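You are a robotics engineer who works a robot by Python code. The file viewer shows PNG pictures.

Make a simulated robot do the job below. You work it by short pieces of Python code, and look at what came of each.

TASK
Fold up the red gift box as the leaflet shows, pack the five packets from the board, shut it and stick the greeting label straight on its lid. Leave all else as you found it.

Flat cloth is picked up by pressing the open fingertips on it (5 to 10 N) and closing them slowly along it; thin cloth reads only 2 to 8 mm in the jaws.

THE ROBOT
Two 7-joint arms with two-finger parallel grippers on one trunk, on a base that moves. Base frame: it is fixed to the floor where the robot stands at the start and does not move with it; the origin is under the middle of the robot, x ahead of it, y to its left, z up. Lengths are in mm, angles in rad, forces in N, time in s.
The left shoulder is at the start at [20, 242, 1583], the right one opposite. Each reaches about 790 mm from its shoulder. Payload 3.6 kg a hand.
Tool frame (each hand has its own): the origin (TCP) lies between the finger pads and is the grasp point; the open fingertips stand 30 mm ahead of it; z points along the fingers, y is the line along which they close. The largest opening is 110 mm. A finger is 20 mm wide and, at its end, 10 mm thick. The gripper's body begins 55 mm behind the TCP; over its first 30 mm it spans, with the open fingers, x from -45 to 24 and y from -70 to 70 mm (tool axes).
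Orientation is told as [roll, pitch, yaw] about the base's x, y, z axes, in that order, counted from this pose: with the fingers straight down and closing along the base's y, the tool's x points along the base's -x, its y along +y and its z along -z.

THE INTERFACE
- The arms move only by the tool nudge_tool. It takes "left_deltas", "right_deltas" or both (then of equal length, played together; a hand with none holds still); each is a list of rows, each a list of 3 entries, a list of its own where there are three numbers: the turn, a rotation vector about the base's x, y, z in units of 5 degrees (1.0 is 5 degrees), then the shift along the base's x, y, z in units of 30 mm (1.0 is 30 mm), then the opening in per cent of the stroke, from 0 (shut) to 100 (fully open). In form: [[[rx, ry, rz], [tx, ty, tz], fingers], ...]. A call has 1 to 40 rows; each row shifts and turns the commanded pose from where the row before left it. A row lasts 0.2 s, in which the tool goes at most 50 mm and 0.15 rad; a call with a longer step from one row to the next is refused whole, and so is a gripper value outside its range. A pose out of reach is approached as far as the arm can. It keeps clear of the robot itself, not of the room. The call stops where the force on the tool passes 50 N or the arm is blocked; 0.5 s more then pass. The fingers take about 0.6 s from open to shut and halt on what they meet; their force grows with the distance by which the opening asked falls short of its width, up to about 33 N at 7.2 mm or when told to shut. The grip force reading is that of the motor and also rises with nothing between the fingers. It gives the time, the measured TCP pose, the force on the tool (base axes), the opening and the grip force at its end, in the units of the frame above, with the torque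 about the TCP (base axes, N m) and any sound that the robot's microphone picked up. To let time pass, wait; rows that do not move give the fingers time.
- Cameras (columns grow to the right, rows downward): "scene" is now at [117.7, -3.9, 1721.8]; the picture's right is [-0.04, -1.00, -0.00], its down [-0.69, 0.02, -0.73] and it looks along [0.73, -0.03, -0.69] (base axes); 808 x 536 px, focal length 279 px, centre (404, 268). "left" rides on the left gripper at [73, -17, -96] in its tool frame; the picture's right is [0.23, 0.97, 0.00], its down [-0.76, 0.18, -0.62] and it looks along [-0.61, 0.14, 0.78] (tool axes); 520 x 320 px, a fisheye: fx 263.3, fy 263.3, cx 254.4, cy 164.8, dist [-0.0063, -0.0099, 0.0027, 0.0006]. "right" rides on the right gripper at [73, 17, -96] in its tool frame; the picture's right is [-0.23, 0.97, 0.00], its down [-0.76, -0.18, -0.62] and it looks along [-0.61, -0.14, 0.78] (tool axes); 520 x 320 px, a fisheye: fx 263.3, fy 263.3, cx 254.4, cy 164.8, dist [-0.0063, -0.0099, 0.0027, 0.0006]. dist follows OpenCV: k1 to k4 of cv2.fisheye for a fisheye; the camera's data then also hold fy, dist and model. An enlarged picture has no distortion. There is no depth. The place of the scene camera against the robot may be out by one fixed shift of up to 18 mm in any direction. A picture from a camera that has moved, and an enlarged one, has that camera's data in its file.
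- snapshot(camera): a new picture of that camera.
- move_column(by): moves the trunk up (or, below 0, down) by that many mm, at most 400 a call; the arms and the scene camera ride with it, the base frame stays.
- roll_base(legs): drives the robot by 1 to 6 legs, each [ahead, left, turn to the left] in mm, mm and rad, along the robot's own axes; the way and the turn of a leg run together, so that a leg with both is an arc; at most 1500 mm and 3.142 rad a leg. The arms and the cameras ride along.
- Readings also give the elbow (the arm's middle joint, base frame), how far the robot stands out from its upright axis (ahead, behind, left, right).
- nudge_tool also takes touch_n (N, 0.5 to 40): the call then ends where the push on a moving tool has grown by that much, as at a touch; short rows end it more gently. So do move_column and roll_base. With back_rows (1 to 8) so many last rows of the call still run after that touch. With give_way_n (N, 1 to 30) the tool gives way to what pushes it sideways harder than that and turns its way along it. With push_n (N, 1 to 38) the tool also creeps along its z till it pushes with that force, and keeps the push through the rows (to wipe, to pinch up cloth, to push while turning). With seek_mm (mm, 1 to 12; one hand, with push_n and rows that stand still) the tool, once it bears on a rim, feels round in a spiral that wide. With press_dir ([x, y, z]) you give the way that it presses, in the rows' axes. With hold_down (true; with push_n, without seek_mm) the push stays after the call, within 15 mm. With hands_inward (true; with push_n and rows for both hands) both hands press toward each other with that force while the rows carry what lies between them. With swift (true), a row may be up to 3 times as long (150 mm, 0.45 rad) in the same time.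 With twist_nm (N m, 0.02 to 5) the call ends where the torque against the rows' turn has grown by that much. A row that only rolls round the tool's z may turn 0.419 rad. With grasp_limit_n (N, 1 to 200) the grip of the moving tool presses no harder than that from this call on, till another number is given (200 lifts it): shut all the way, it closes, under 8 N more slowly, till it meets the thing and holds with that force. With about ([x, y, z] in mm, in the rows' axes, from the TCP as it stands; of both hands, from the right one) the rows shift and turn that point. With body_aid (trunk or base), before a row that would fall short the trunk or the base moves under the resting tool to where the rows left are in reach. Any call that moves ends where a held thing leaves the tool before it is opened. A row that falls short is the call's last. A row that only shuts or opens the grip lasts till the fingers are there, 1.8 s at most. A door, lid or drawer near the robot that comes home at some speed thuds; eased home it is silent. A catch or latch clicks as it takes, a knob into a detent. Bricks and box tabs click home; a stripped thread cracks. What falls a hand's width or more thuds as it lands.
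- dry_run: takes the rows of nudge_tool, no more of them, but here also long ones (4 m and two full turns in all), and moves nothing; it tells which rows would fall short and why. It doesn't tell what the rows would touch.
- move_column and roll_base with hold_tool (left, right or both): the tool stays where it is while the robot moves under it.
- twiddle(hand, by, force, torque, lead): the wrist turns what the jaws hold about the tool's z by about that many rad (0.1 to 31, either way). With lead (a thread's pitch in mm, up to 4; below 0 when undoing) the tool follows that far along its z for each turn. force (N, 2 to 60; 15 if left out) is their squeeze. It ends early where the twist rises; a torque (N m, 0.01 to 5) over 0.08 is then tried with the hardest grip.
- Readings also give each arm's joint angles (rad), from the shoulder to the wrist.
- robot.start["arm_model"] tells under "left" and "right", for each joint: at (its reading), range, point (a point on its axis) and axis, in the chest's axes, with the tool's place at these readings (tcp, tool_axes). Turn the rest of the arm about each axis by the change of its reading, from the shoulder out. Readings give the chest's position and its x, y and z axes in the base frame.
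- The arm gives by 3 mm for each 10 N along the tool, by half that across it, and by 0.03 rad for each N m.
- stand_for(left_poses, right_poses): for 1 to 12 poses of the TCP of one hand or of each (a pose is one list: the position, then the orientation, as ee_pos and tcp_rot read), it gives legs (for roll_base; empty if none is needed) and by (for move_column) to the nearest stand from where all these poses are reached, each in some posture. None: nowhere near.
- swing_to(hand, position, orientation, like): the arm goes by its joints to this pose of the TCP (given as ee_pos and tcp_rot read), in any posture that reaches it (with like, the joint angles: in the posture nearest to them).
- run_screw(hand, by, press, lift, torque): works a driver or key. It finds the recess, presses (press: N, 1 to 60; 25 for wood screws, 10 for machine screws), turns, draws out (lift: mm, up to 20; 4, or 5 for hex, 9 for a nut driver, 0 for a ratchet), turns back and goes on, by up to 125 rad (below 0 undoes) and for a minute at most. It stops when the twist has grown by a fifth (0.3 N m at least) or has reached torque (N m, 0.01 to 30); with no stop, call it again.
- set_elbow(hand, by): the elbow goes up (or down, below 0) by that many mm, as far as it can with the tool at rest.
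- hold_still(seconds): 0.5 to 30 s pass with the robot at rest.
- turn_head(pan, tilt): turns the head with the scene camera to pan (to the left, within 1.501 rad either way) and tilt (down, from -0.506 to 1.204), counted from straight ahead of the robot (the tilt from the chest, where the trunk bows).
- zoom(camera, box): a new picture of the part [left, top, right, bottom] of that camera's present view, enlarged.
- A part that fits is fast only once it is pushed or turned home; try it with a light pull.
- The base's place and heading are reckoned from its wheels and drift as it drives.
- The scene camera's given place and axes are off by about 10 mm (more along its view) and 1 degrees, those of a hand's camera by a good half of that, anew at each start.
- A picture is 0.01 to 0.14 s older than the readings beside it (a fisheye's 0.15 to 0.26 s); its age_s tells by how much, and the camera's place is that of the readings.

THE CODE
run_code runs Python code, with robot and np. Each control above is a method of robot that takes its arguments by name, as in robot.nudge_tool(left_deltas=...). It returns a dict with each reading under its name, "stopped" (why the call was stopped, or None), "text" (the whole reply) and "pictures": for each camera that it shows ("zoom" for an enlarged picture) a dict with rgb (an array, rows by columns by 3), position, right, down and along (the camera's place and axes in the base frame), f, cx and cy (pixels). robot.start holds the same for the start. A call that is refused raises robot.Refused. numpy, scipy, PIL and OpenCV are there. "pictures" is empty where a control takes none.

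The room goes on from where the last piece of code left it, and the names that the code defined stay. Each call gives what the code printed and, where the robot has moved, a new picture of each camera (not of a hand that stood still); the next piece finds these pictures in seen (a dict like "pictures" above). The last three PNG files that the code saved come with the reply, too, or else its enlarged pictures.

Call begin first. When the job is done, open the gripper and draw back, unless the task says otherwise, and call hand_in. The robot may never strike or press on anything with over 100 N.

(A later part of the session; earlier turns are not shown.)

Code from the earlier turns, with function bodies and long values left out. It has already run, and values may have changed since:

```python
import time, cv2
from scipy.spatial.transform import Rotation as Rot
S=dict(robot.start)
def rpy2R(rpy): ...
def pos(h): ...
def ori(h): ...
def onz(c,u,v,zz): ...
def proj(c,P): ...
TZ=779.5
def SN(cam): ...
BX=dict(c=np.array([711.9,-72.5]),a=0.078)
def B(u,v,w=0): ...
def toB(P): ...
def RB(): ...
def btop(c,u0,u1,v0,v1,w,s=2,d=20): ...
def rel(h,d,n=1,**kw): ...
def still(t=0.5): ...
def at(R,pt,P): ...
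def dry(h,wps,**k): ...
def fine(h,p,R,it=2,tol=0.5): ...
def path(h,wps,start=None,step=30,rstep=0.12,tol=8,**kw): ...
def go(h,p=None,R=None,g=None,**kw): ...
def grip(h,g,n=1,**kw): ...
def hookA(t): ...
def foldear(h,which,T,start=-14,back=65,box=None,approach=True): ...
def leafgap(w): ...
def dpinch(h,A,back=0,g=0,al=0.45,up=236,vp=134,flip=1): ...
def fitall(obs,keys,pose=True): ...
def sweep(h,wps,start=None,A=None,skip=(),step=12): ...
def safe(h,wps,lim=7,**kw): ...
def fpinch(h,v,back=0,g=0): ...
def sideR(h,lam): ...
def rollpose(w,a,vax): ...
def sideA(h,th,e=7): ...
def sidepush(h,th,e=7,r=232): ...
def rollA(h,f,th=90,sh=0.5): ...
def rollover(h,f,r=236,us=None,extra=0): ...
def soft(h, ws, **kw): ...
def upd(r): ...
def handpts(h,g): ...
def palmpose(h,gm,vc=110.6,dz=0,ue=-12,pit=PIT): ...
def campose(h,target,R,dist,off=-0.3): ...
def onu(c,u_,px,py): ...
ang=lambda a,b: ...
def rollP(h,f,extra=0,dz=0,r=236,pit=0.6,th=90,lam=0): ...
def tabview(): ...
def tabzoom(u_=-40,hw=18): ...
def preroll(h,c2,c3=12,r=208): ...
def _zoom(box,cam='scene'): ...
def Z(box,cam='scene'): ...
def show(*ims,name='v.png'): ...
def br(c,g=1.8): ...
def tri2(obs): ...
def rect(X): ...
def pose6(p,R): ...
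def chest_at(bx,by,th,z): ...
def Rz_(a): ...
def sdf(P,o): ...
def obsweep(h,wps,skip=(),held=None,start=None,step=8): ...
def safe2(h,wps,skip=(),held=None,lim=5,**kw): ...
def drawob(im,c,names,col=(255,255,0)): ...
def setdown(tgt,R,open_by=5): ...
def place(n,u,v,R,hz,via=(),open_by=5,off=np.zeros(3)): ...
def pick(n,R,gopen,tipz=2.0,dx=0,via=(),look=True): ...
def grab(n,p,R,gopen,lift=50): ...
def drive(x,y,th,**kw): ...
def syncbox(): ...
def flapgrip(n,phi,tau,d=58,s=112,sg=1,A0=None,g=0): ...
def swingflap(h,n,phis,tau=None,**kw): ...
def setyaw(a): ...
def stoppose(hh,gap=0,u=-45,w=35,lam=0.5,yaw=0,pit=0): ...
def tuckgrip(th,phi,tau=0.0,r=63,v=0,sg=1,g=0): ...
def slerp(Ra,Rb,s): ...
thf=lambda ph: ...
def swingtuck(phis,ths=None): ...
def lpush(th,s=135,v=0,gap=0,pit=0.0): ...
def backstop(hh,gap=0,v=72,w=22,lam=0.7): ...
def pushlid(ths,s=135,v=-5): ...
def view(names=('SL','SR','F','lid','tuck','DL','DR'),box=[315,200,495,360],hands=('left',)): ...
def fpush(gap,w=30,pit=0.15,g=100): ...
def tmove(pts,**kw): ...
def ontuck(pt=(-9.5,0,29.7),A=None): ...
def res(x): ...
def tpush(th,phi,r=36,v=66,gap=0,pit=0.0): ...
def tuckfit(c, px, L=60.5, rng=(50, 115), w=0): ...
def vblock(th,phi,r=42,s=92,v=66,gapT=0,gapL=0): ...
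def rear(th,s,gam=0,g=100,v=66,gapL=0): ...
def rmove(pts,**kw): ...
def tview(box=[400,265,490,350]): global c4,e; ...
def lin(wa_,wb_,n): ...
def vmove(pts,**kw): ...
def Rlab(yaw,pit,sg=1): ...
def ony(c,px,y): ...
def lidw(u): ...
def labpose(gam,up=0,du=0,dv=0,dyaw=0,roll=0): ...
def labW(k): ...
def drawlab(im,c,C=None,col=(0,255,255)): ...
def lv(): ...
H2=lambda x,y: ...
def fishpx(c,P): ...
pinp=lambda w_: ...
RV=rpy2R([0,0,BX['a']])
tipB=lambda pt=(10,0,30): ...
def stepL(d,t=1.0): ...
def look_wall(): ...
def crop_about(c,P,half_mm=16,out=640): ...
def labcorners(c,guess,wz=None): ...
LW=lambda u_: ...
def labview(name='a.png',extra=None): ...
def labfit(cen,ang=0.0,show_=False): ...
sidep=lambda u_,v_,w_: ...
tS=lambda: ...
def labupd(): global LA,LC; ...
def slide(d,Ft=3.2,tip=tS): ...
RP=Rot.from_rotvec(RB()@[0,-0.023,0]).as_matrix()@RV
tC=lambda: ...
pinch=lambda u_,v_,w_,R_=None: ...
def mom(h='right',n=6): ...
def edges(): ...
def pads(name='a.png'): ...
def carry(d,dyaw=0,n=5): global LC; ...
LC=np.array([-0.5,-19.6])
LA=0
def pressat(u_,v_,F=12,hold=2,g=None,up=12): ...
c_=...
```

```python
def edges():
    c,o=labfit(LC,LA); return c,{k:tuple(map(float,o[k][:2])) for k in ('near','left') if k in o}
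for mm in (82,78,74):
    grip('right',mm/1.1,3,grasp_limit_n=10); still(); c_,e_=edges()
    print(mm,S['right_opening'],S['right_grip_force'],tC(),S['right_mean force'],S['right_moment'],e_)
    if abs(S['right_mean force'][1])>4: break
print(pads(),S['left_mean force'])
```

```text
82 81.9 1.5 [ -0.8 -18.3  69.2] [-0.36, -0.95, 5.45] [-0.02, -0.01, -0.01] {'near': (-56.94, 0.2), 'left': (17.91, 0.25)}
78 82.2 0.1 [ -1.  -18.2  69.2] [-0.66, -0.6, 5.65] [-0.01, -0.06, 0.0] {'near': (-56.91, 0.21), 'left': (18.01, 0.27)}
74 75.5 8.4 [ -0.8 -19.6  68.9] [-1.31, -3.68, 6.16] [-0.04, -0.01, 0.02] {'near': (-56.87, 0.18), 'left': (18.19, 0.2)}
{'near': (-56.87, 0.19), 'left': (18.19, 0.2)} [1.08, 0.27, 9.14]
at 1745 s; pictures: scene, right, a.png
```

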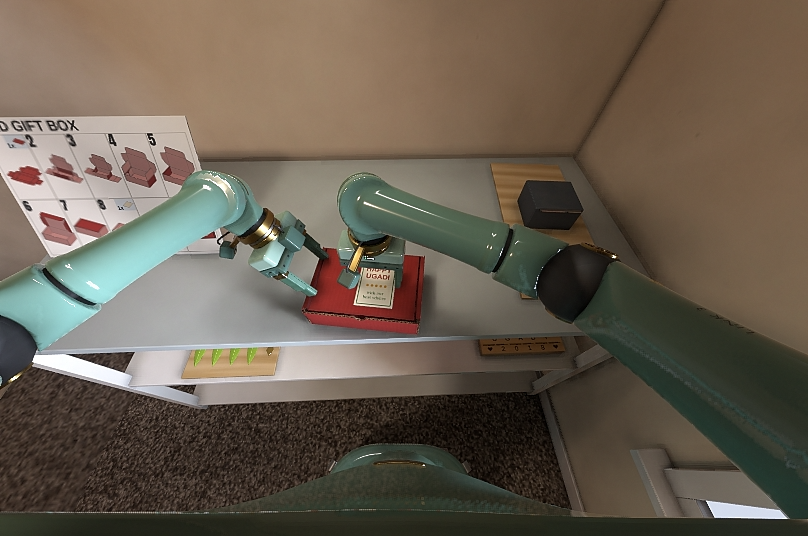

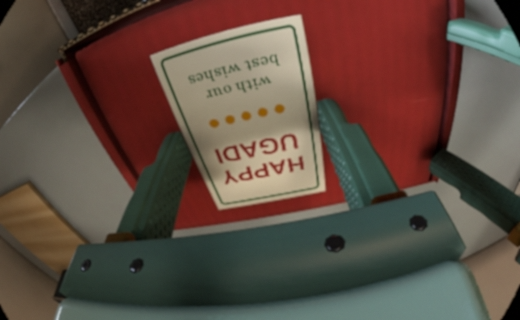

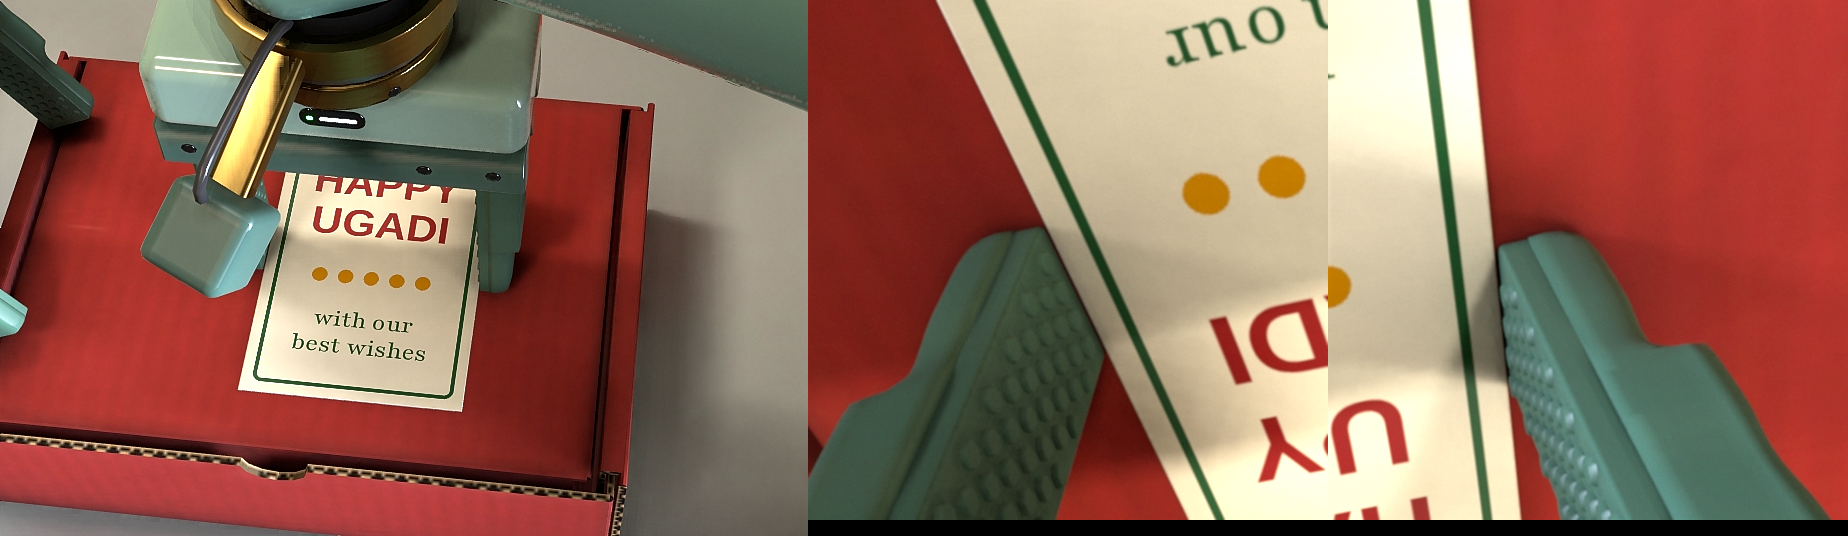

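```python
for i in range(6):
    rel('right',[0,0,0.7],1); still(); c_,e_=edges()
    print(S['right_opening'],S['right_grip_force'],tC(),S['right_mean force'],e_)
    if S['right_mean force'][2]<1.0: break
print(pads())
```

```text
75.5 8.5 [ -0.8 -19.6  68.9] [-0.96, -3.41, 6.05] {'near': (-56.86, 0.18), 'left': (18.16, 0.19)}
75.5 8.7 [ -0.8 -19.6  69. ] [-0.79, -3.13, 4.03] {'near': (-56.9, 0.19), 'left': (18.19, 0.21)}
75.4 8.4 [ -0.8 -19.6  69. ] [-0.49, -2.86, 1.33] {'near': (-56.86, 0.15), 'left': (18.24, 0.21)}
STOP stopped in row 1 (right hand): the held thing left the tool; the commanded pose is now the
74.0 0.0 [ -0.8 -17.6  69.6] [-0.16, 0.25, 0.57] {'near': (-56.83, 0.18), 'left': (18.22, 0.26)}
{'near': (-56.83, 0.18), 'left': (18.22, 0.26)}
at 1749 s; pictures: scene, a.png
```

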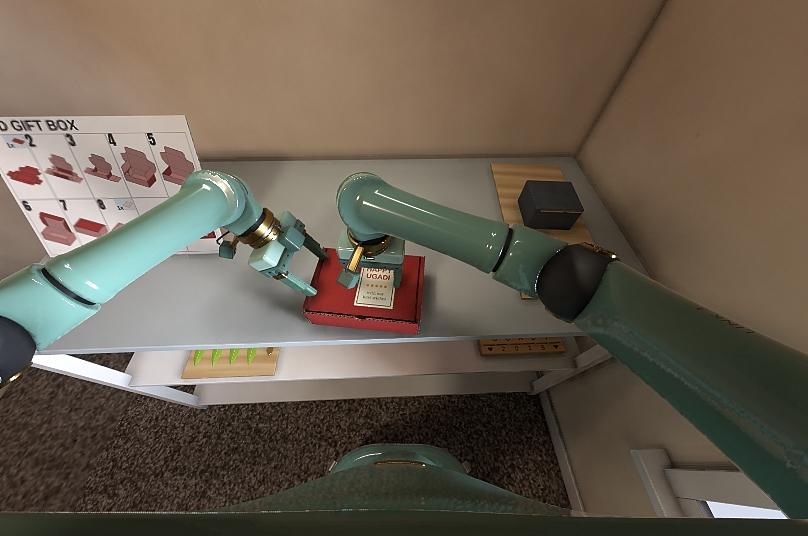

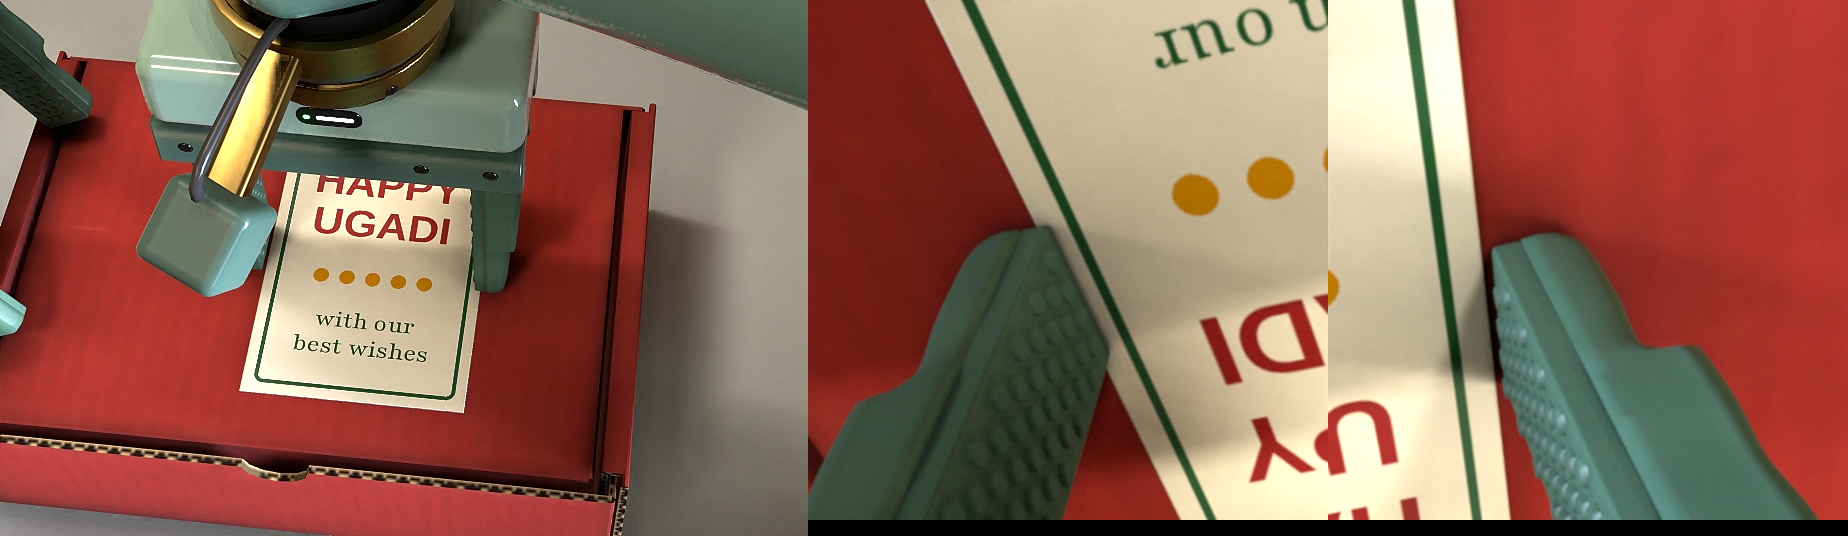

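```python
rel('right',[0,0,14],3); grip('right',46/1.1,2)
c_=pressat(0,-20,F=14,hold=2,g=46/1.1,up=30)
print(S['left_mean force'])
```

```text
(array([  0.4, -18.9,  70. ]), [-2.25, -2.42, 13.13], [0.57, 0.54, 1.09]) {'near': (-56.8, 0.24), 'right': (-57.46, 0.26)}
[0.57, 0.54, 1.09]
at 1767 s; pictures: scene, right, 2418_zoom.png
```

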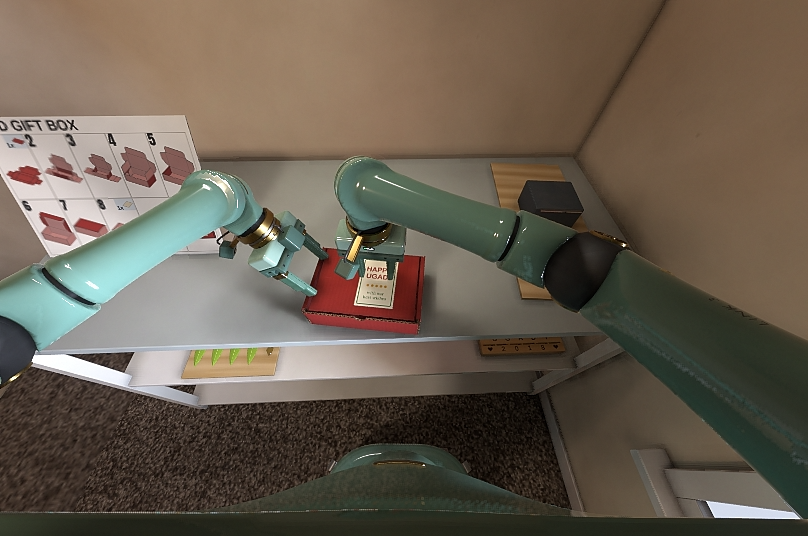

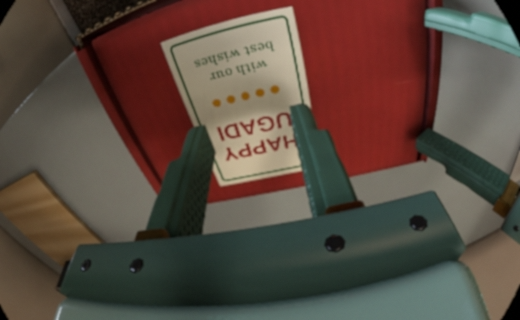

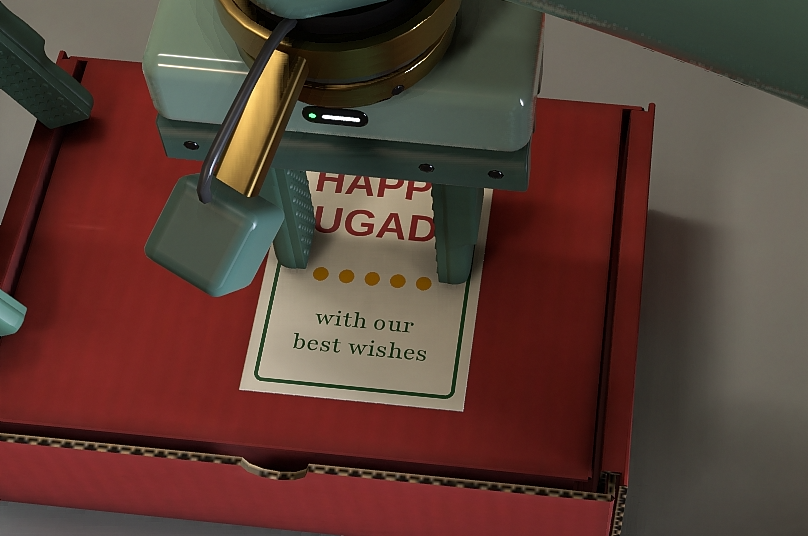

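```python
rel('left',[0,0,25],3)
wp=[(np.array([540,235,930.]),ori('left'),100)]
print(sweep('left',wp)); safe('left',wp)
def camto(u_,v_,w_,R_=None):
    R_=RV if R_ is None else R_
    return (at(R_,[73,17,-96],B(u_,v_,w_)),R_,100)
def cornerpic(s,u_=-84,v_=100,half=22):
    wp=[camto(u_,s*v_,212)]
    safe('right',wp); still(1.0)
    cR=SN('right'); pt=proj(cR,B(-75,s*106,55)); print(toB(cR['position']).round(1),pt)
    box=[int(pt[0]-half*2),max(0,int(pt[1]-half*2)),int(pt[0]+half*2),int(pt[1]+half*2)]
    return Z(box,'right')
print(sweep('right',[camto(-84,100,212)])); dry('right',[camto(-84,100,212)])
kL=cornerpic(1); kR=cornerpic(-1)
gam=lambda c,g=0.55:(255*(c['rgb']/255.)**g).astype(np.uint8)
big=lambda im,s=1.7: cv2.resize(im,None,fx=s,fy=s,interpolation=cv2.INTER_CUBIC)
show(big(gam(kL)),big(gam(kR)),name='a.png')
```

```text
(np.float64(28.7), 'f-/PL s=0.09')
(np.float64(15.5), 'f-/lid s=1.00')
every row is in reach
[-85.6 101.7 212.7] [264.79424879   3.86053738]
[-83.7 -97.  212.1] [240.75570469   5.96709834]
at 1774 s; pictures: scene, right, left, a.png
```

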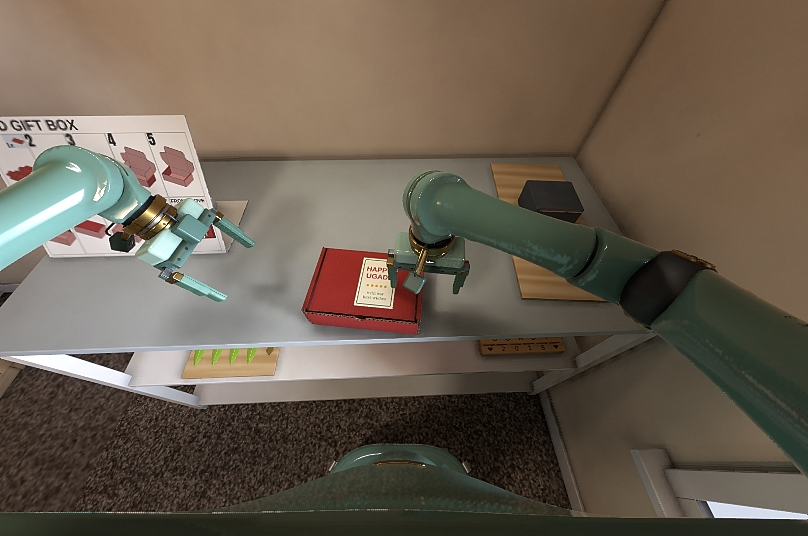

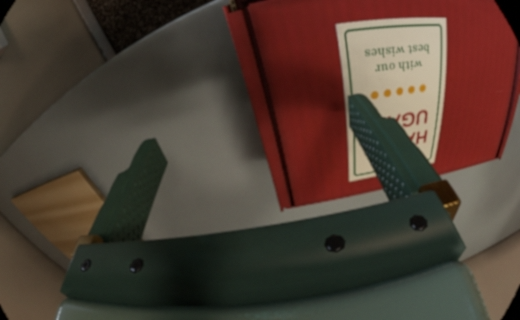

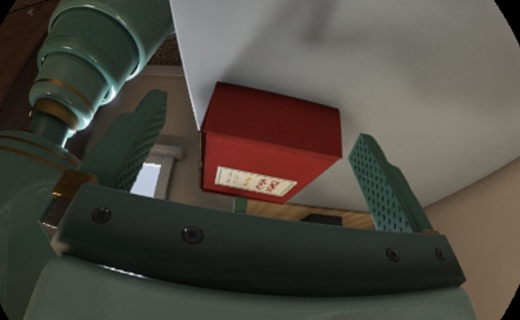

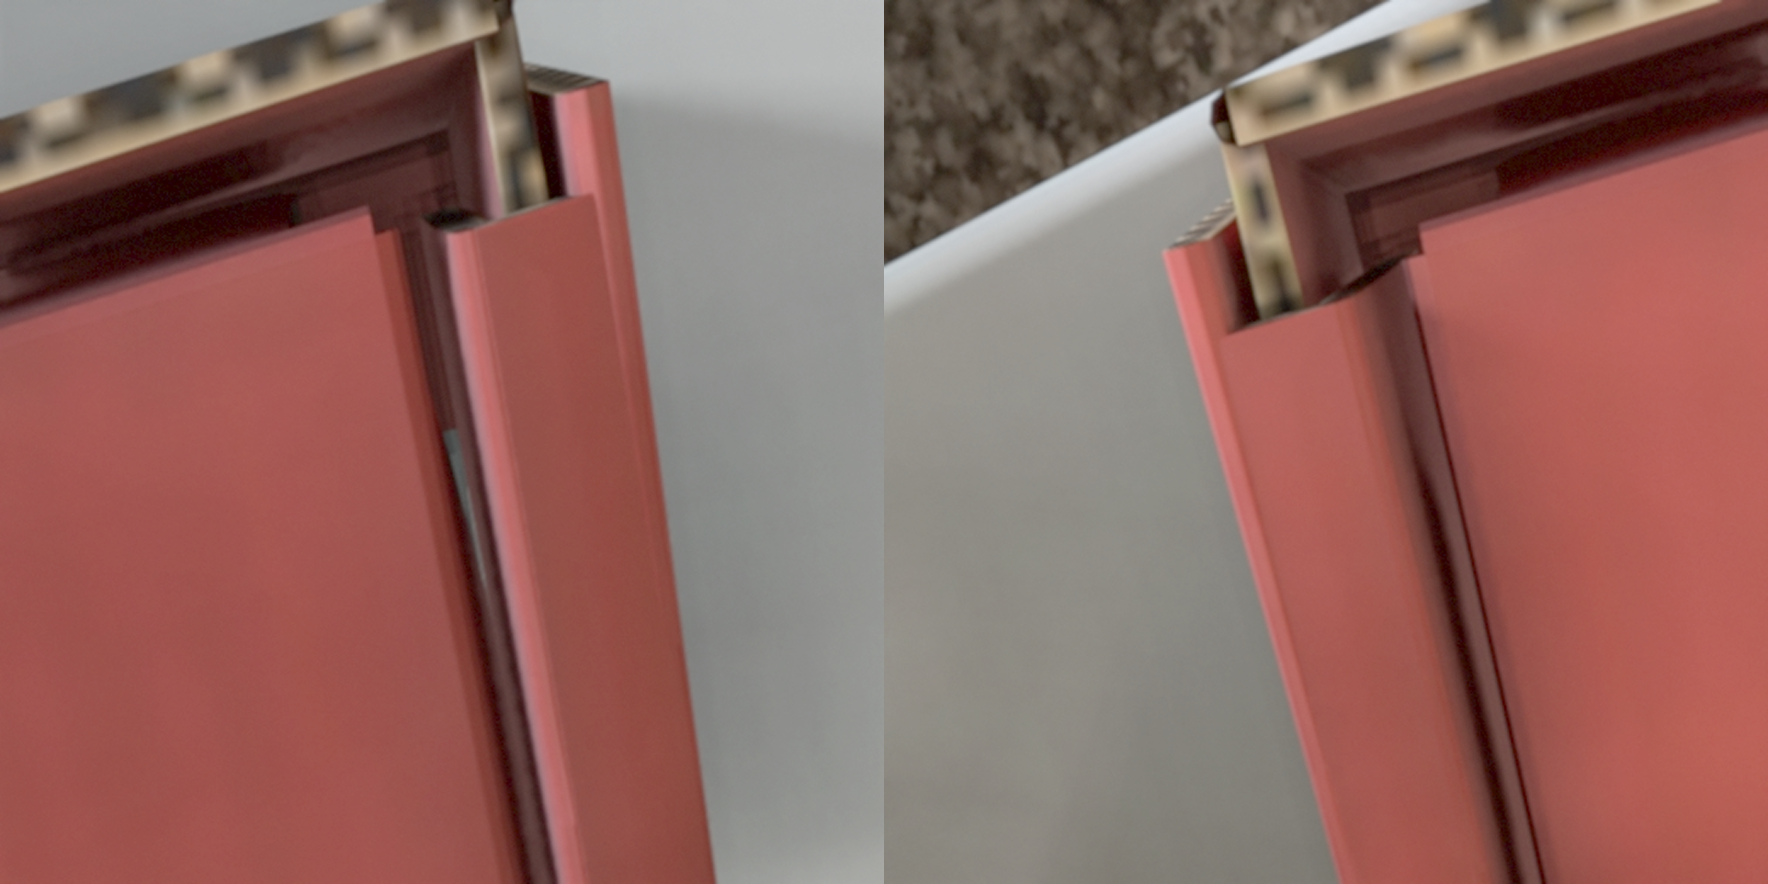

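```python
def slotpic(s,v_):
    Rk=Rot.from_rotvec(RB()@[0,0.22,0]).as_matrix()@RV
    wp=[camto(-66,s*v_,232,Rk)]
    safe('right',wp); fine('right',wp[0][0],Rk); still(1.0)
    cR=SN('right'); pt=proj(cR,B(-55,s*104,3)); print(toB(cR['position']).round(1),pt)
    return Z([int(pt[0]-36),max(0,int(pt[1]-36)),int(pt[0]+36),int(pt[1]+36)],'right')
sR=slotpic(-1,102); sL=slotpic(1,102)
g2=lambda c:np.clip(255*(c['rgb']/255.*1.6)**0.5,0,255).astype(np.uint8)
show(big(g2(sL)),big(g2(sR)),name='a.png')
```

```text
[ -66.2 -100.2  233.7] [265.92337451  58.03233751]
   >> right hand out of reach, approached as far as the arm can: row 7 (row 7: joint 2 at its end (1 is at the shoulder); short by 12.0 mm and 0.0 rad)
Traceback (most recent call last):
  File "code289", line 8, in <module>
    sR=slotpic(-1,102); sL=slotpic(1,102)
                           ~~~~~~~^^^^^^^
  File "code289", line 5, in slotpic
    safe('right',wp); fine('right',wp[0][0],Rk); still(1.0)
    ~~~~^^^^^^^^^^^^
  File "code92", line 21, in safe
    return path(h,wps,**kw)
  File "code49", line 16, in path
    if e>tol or er>0.06: raise Short(f'{h} off by {e:.1f} mm {er:.3f} rad, q={S[h+"_joint angles"]}')
                         ^^^^^^^^^^^^^^^^^^^^^^^^^^^^^^^^^^^^^^^^^^^^^^^^^^^^^^^^^^^^^^^^^^^^^^^^^^^^
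Short: right off by 14.2 mm 0.005 rad, q=[1.314, -0.417, -1.407, 0.597, 1.932, -1.901, 1.714]
at 1780 s; pictures: scene, right, 2439_zoom.png
```

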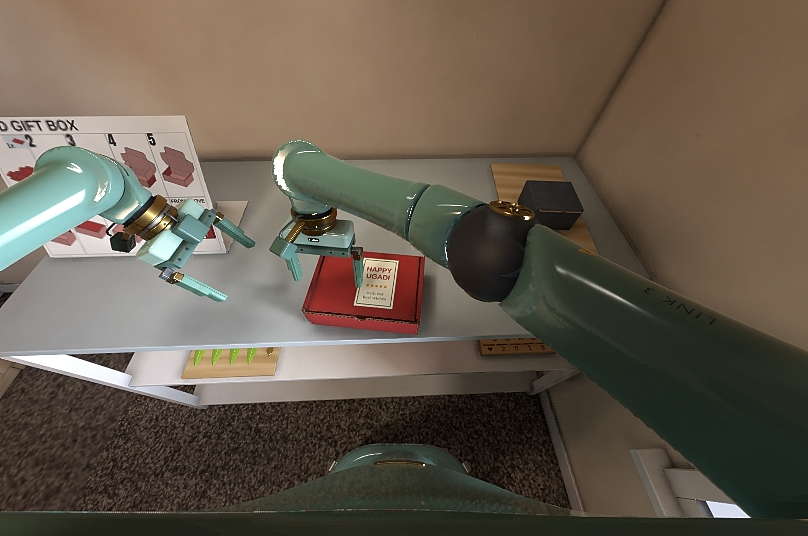

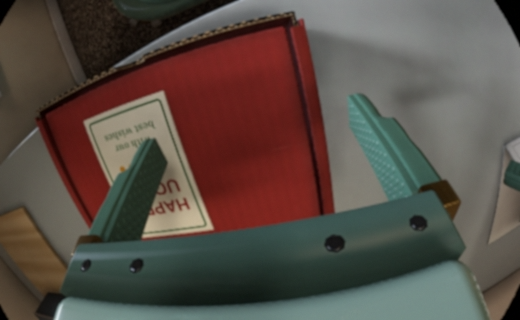

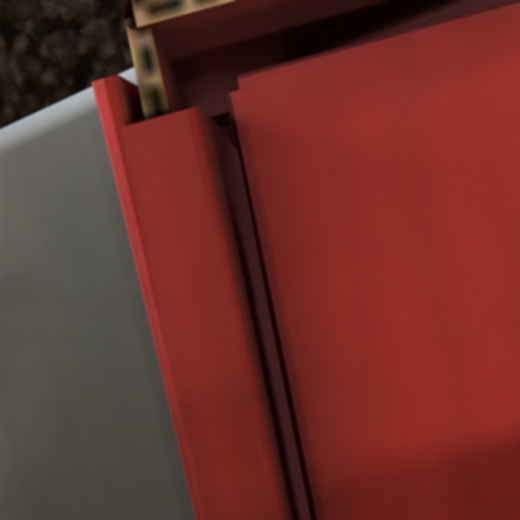

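```python
def slotpic(s,v_):
    Rk=Rot.from_rotvec(RB()@[0,0.06,0]).as_matrix()@RV
    wp=[camto(-82,s*v_,216,Rk)]
    safe('right',wp); fine('right',wp[0][0],Rk,1); still(1.0)
    cR=SN('right'); pt=proj(cR,B(-55,s*104,3)); print(toB(cR['position']).round(1),pt)
    t=max(0,int(pt[1]-30))
    return Z([int(pt[0]-30),t,int(pt[0]+30),t+60],'right')
g2=lambda c:np.clip(255*(c['rgb']/255.*1.6)**0.5,0,255).astype(np.uint8)
sL=slotpic(1,103); sR=slotpic(-1,105)
show(big(g2(sL)),big(g2(sR)),name='a.png')
```

```text
[-81.8 103.8 216.8] [264.86120917  33.70614454]
[ -81.5 -104.5  217.7] [264.19862136  33.91513606]
at 1787 s; pictures: scene, right, a.png
```

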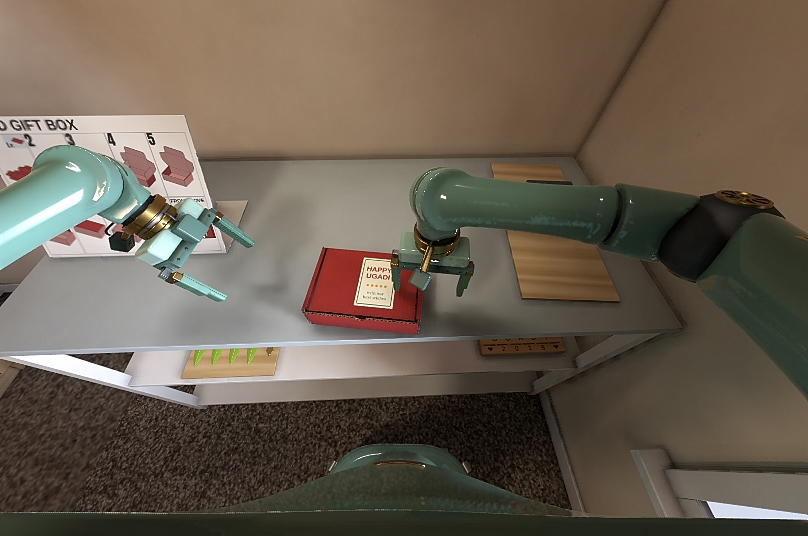

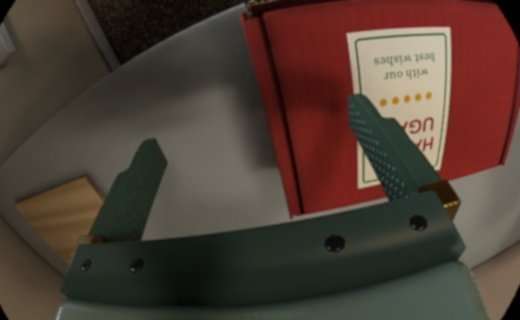

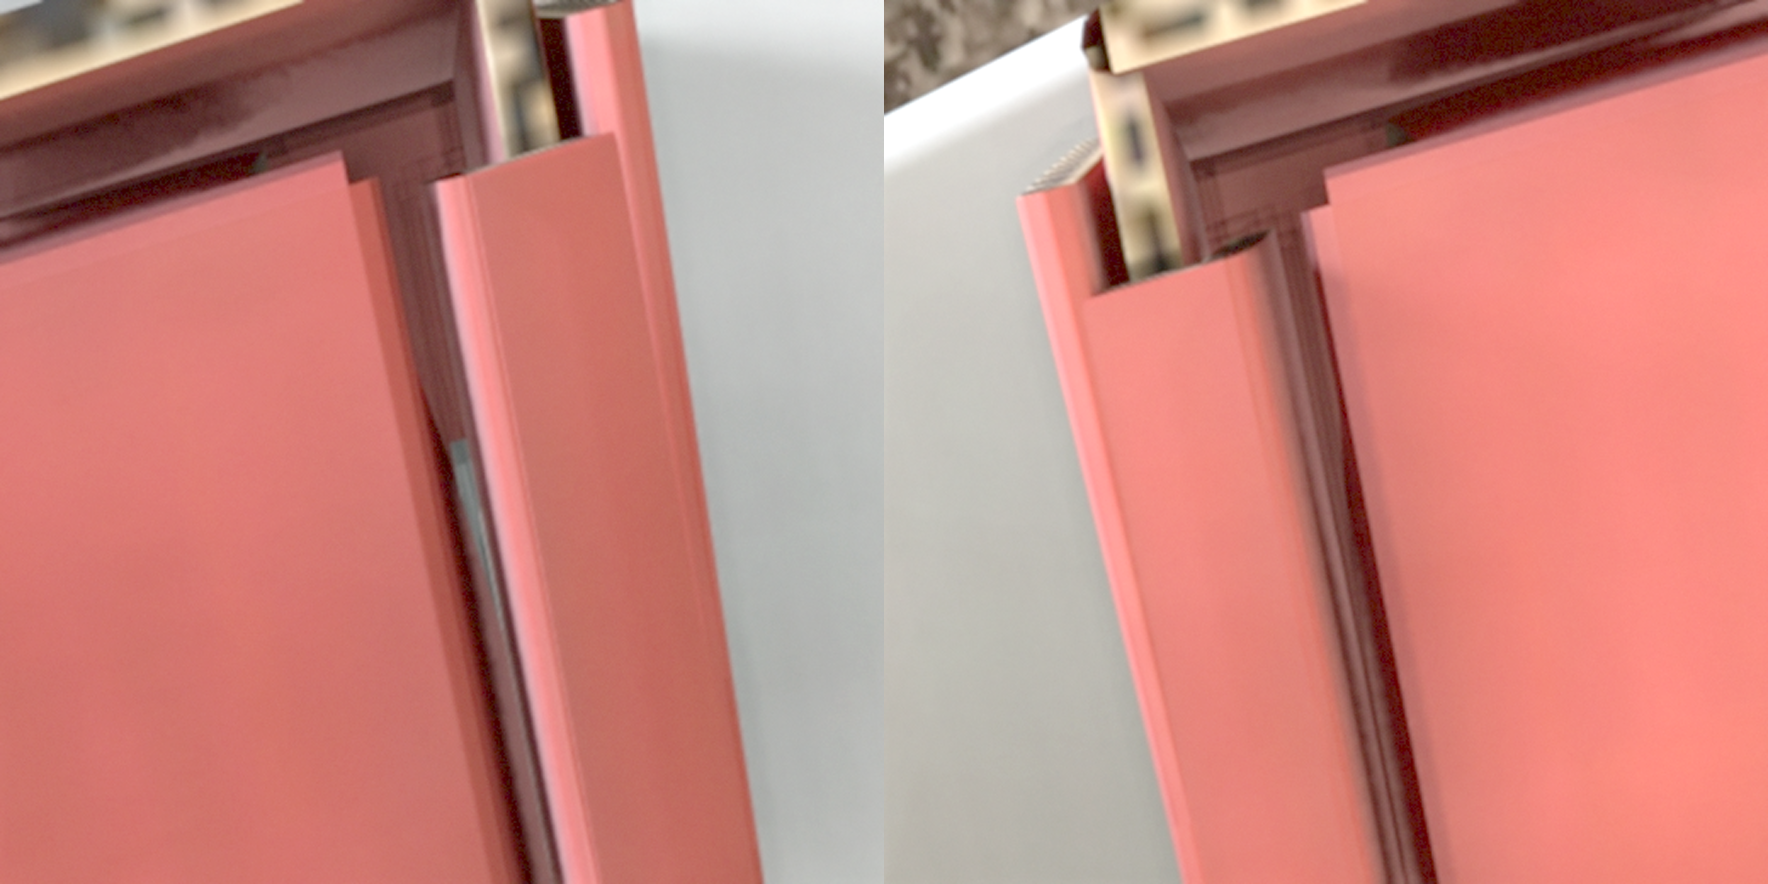

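```python
def fl(c,x,y,w_=3.2,off=0): return toB(onz(c,(x-off)/1.7,y/1.7,TZ+w_)).round(1)
print('L ear/floor corner',fl(kL,448,130),' IL bottom inner',fl(kL,422,222),' grey start',fl(kL,444,431),fl(kL,456,429),'grey end',fl(kL,485,580))
print('L2 ear/floor corner',fl(sL,452,82),'grey',fl(sL,450,443),fl(sL,467,440),fl(sL,503,620))
print('R ear/floor corner',fl(sR,1192,158,off=884),' IL bottom inner',fl(sR,1272,228,off=884))
print('R1 ear/floor corner',fl(kR,1345,192,off=884),' IL bottom inner',fl(kR,1405,255,off=884))
print('tops L',fl(kL,447,232,72),fl(kL,607,82,71),fl(kL,370,207,69),' R',fl(sR,1250,255,71.5,884),fl(sR,1018,196,71,884),fl(sR,1325,168,69,884))
def floorimg(c,s):
    if s>0: im=btop(c,-82,-20,92,116,3.2,s=14,d=0)
    else: im=btop(c,-82,-20,-116,-92,3.2,s=14,d=0)[:,::-1]
    return np.clip(255*(im/255.*1.3)**0.55,0,255).astype(np.uint8)
show(floorimg(kL,1),floorimg(sL,1),floorimg(kR,-1),floorimg(sR,-1),name='a.png')
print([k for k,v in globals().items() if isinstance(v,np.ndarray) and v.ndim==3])
```

```text
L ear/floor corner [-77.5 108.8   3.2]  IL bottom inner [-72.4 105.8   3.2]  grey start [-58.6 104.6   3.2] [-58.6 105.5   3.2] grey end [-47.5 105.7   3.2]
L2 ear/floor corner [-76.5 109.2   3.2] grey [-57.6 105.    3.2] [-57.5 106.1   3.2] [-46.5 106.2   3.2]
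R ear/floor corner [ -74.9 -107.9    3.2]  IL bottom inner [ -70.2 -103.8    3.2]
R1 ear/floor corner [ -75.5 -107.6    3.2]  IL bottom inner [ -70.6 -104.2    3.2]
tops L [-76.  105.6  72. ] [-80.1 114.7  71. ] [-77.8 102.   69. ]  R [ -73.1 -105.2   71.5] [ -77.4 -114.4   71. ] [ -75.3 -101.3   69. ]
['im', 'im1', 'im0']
at 1787 s; pictures: a.png
```

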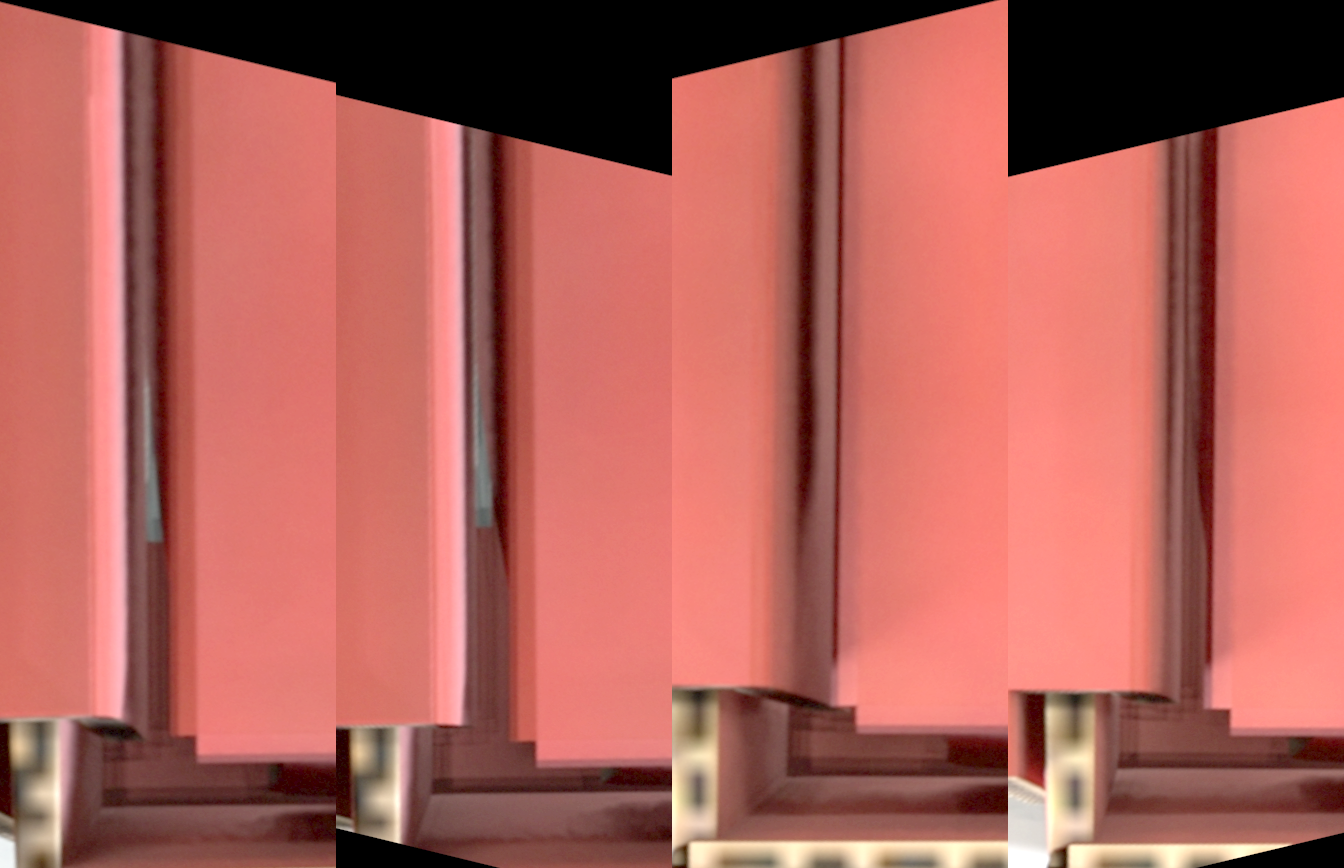

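```python
p_,R_,g_=fpush(12)
wp=[(p_+[0,0,75],R_,100),(p_,R_,100)]
wp=[(pos('right')+[0,0,15],ori('right'),100)]+wp
print(p_,sweep('right',wp)); dry('right',wp)
print(S['right_elbow'],S['right_joint angles'])
```

```text
[451.21969213  -5.50933525 836.58846522] (np.float64(9.3), 'f+/F s=0.50')
every row is in reach
[445.2, -410.6, 1122.4] [1.344, 0.354, -1.58, 1.66, 1.855, -1.789, 1.972]
at 1787 s; pictures: scene
```

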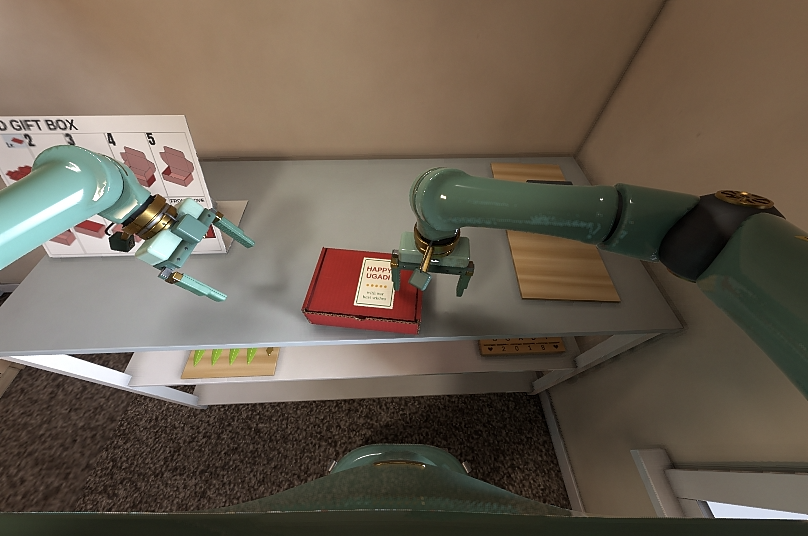

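```python
safe('right',wp); still(); print(tipB((-10,0,30)),S['right_mean force'],S['right_elbow'])
p1,R1_,_=fpush(0)
r=path('right',[(p1,R1_,100)],step=4,touch_n=5)
BXold=dict(c=BX['c'].copy(),a=BX['a'])
BX.update(c=np.array([592.,-14.]),a=0.03)
p2,R2_,_=fpush(0)
r=path('right',[(p2,R2_,100)],step=3,rstep=0.012,touch_n=6); still()
print(tipB((-10,0,30)),S['right_mean force'])
rel('right',RB()@[-14,0,0],3); rel('right',[0,0,85],4)
print(pos('right'),S['right_elbow'])
```

```text
[-91.4   0.2  27.2] [0.09, -0.04, -0.27] [436.9, -287.1, 1082.5]
[-79.5  -1.5  28.1] [-0.76, 0.1, 0.0]
[484.1 -17.  922.5] [460.7, -305.2, 1138.6]
at 1797 s; pictures: scene, right
```

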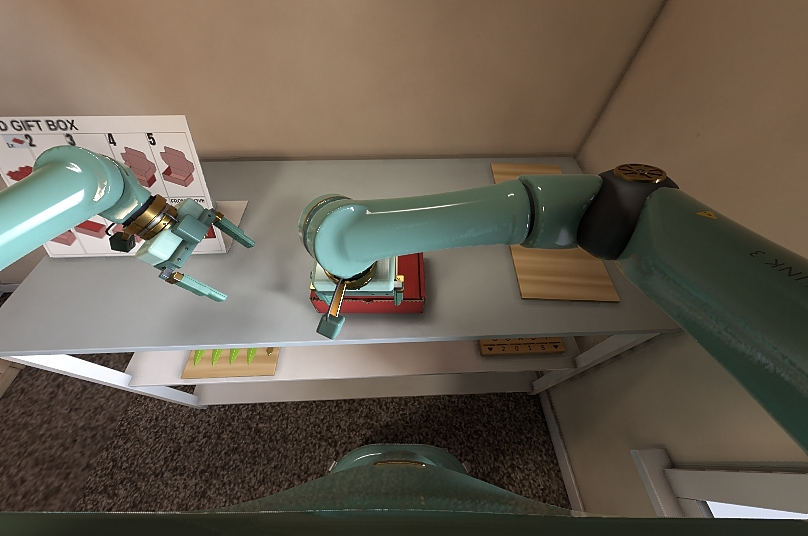

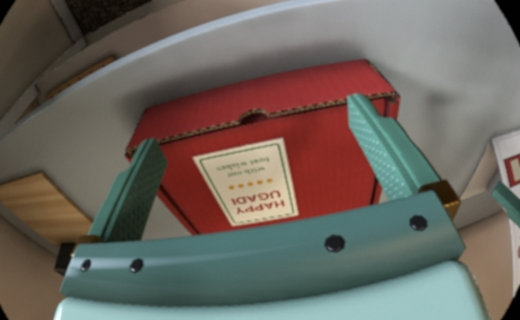

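```python
wp=[(np.array([500,-215,950.]),rpy2R([0,0,0]),100)]
print(sweep('right',wp)); dry('right',wp); safe('right',wp); print(S['right_elbow'])
cS=SN('scene'); pc=proj(cS,B(0,0,60))
z2=Z([int(pc[0]-80),int(pc[1]-50),int(pc[0]+80),int(pc[1]+56)])
show(cv2.resize(br(z2,1.3),None,fx=2,fy=2,interpolation=cv2.INTER_CUBIC),name='a.png')
```

```text
(99, '')
every row is in reach
[423.0, -492.8, 1167.8]
at 1799 s; pictures: scene, right, a.png
```

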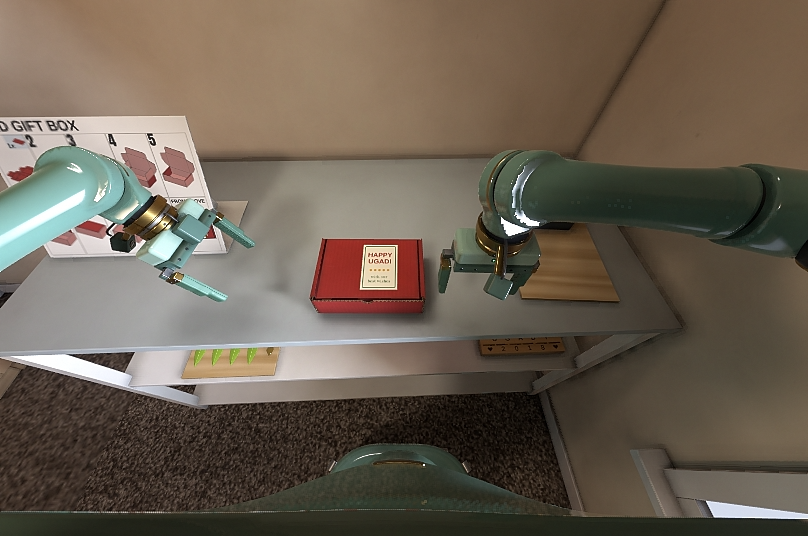

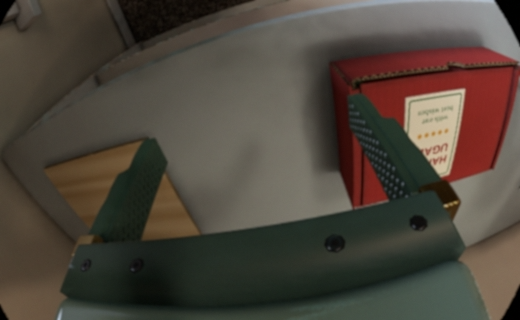

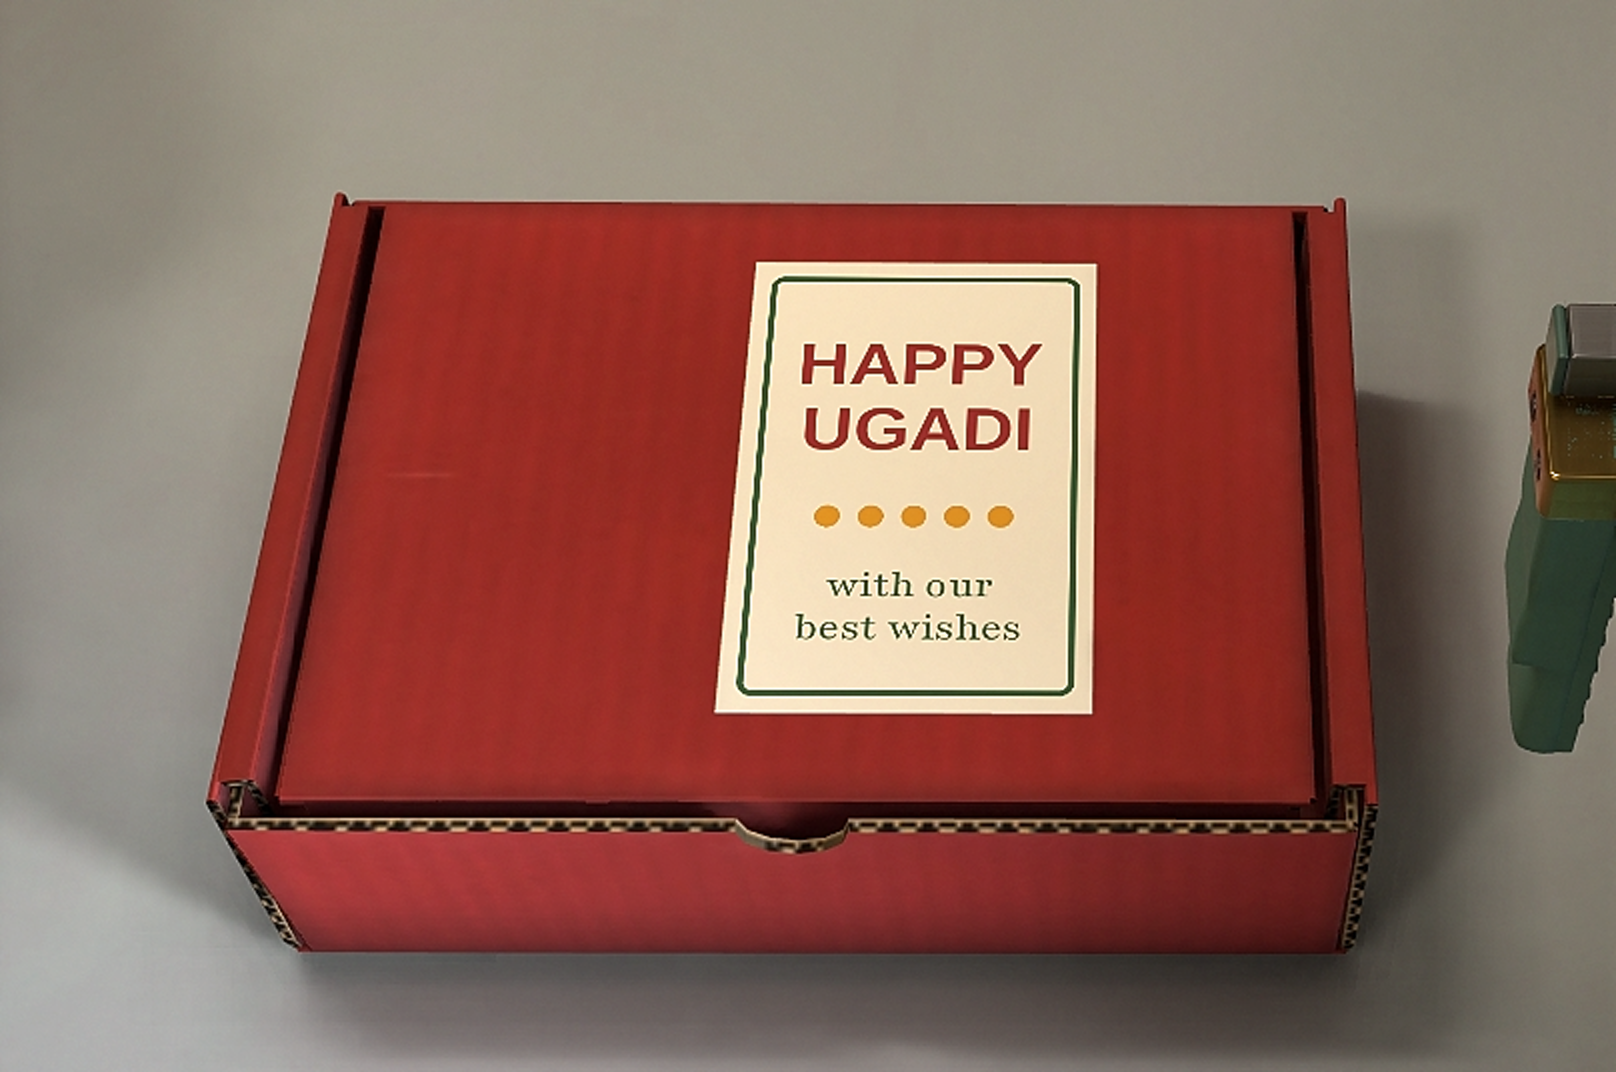

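```python
obs=[(z2,'base',(-76,113.5,0),H2(295,947)),(z2,'base',(-76,-113.5,0),H2(1349,951)),
     (z2,'SL',(-77,181.7,0),H2(211,801)),(z2,'SR',(-77,-181.7,0),H2(1373,806)),
     (z2,'SL',(77,181.7,0),H2(341,194)),(z2,'SR',(77,-181.7,0),H2(1341,199)),
     (z2,'F',(-143.5,110,0),H2(225,825)),(z2,'F',(-143.5,-110,0),H2(1353,829))]
fitall(obs,['SL','SR','F'])
RL=rpy2R([0,-0.5,BX['a']-np.pi/2])
pinp=lambda w_:at(RL,[10,0,30],B(0,108.5,w_))
wp=[(pinp(105),RL,72),(pinp(80),RL,72)]
print(sweep('left',wp)); dry('left',wp); safe('left',wp,lim=5); fine('left',pinp(80),RL)
r=rel('left',[0,0,-4],3); still(); print(toB(pos('left')+ori('left')@[10,0,30]).round(1),S['left_mean force'])
for i in range(14):
    stepL(-0.8,0.6)
    if S['left_mean force'][2]>8: break
wn=look_wall(); show(br(wn,1.6),name='a.png')
```

```text
box [594.7 -16.1] 0.0188 {'SL': 91.5, 'SR': 91.1, 'F': 85.7} [0.4 0.7 0.9 0.9 0.6 1.2 0.1 0.3]
(np.float64(8.4), 'f-/PL s=1.00')
every row is in reach
[  0.3 109.1  77.2] [-0.16, 0.0, -0.34]
-0.8 [ -0.2 109.2  76.7] [-0.1, -0.16, 0.17] | move: None | rest: None
-0.8 [ -0.5 109.4  75.6] [-0.28, 0.18, -0.02] | move: None | rest: None
-0.8 [ -0.8 108.3  75.9] [0.08, -0.03, -0.02] | move: None | rest: None
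-0.8 [ -2.4 110.1  74.2] [-0.38, 0.08, 0.01] | move: None | rest: None
-0.8 [1.000e-01 1.089e+02 7.280e+01] [0.3, 0.0, 0.08] | move: None | rest: None
-0.8 [ -2.  108.5  73.6] [-0.39, -0.03, -0.13] | move: None | rest: None
-0.8 [ -1.6 108.6  73.2] [-0.23, 0.26, 0.9] | move: None | rest: None
-0.8 [ -1.6 108.6  73.1] [-1.78, 0.43, 3.27] | move: None | rest: None
-0.8 [ -1.9 107.9  72.7] [-1.9, 0.85, 5.63] | move: None | rest: None
-0.8 [ -1.9 107.9  72.7] [-2.2, 0.43, 5.26] | move: None | rest: None
-0.8 [ -1.9 107.8  72.7] [-0.03, 0.33, 7.32] | move: None | rest: None
-0.8 [ -1.9 107.7  72.6] [-2.85, 0.6, 9.54] | move: None | rest: None
at 1816 s; pictures: scene, left, a.png
```

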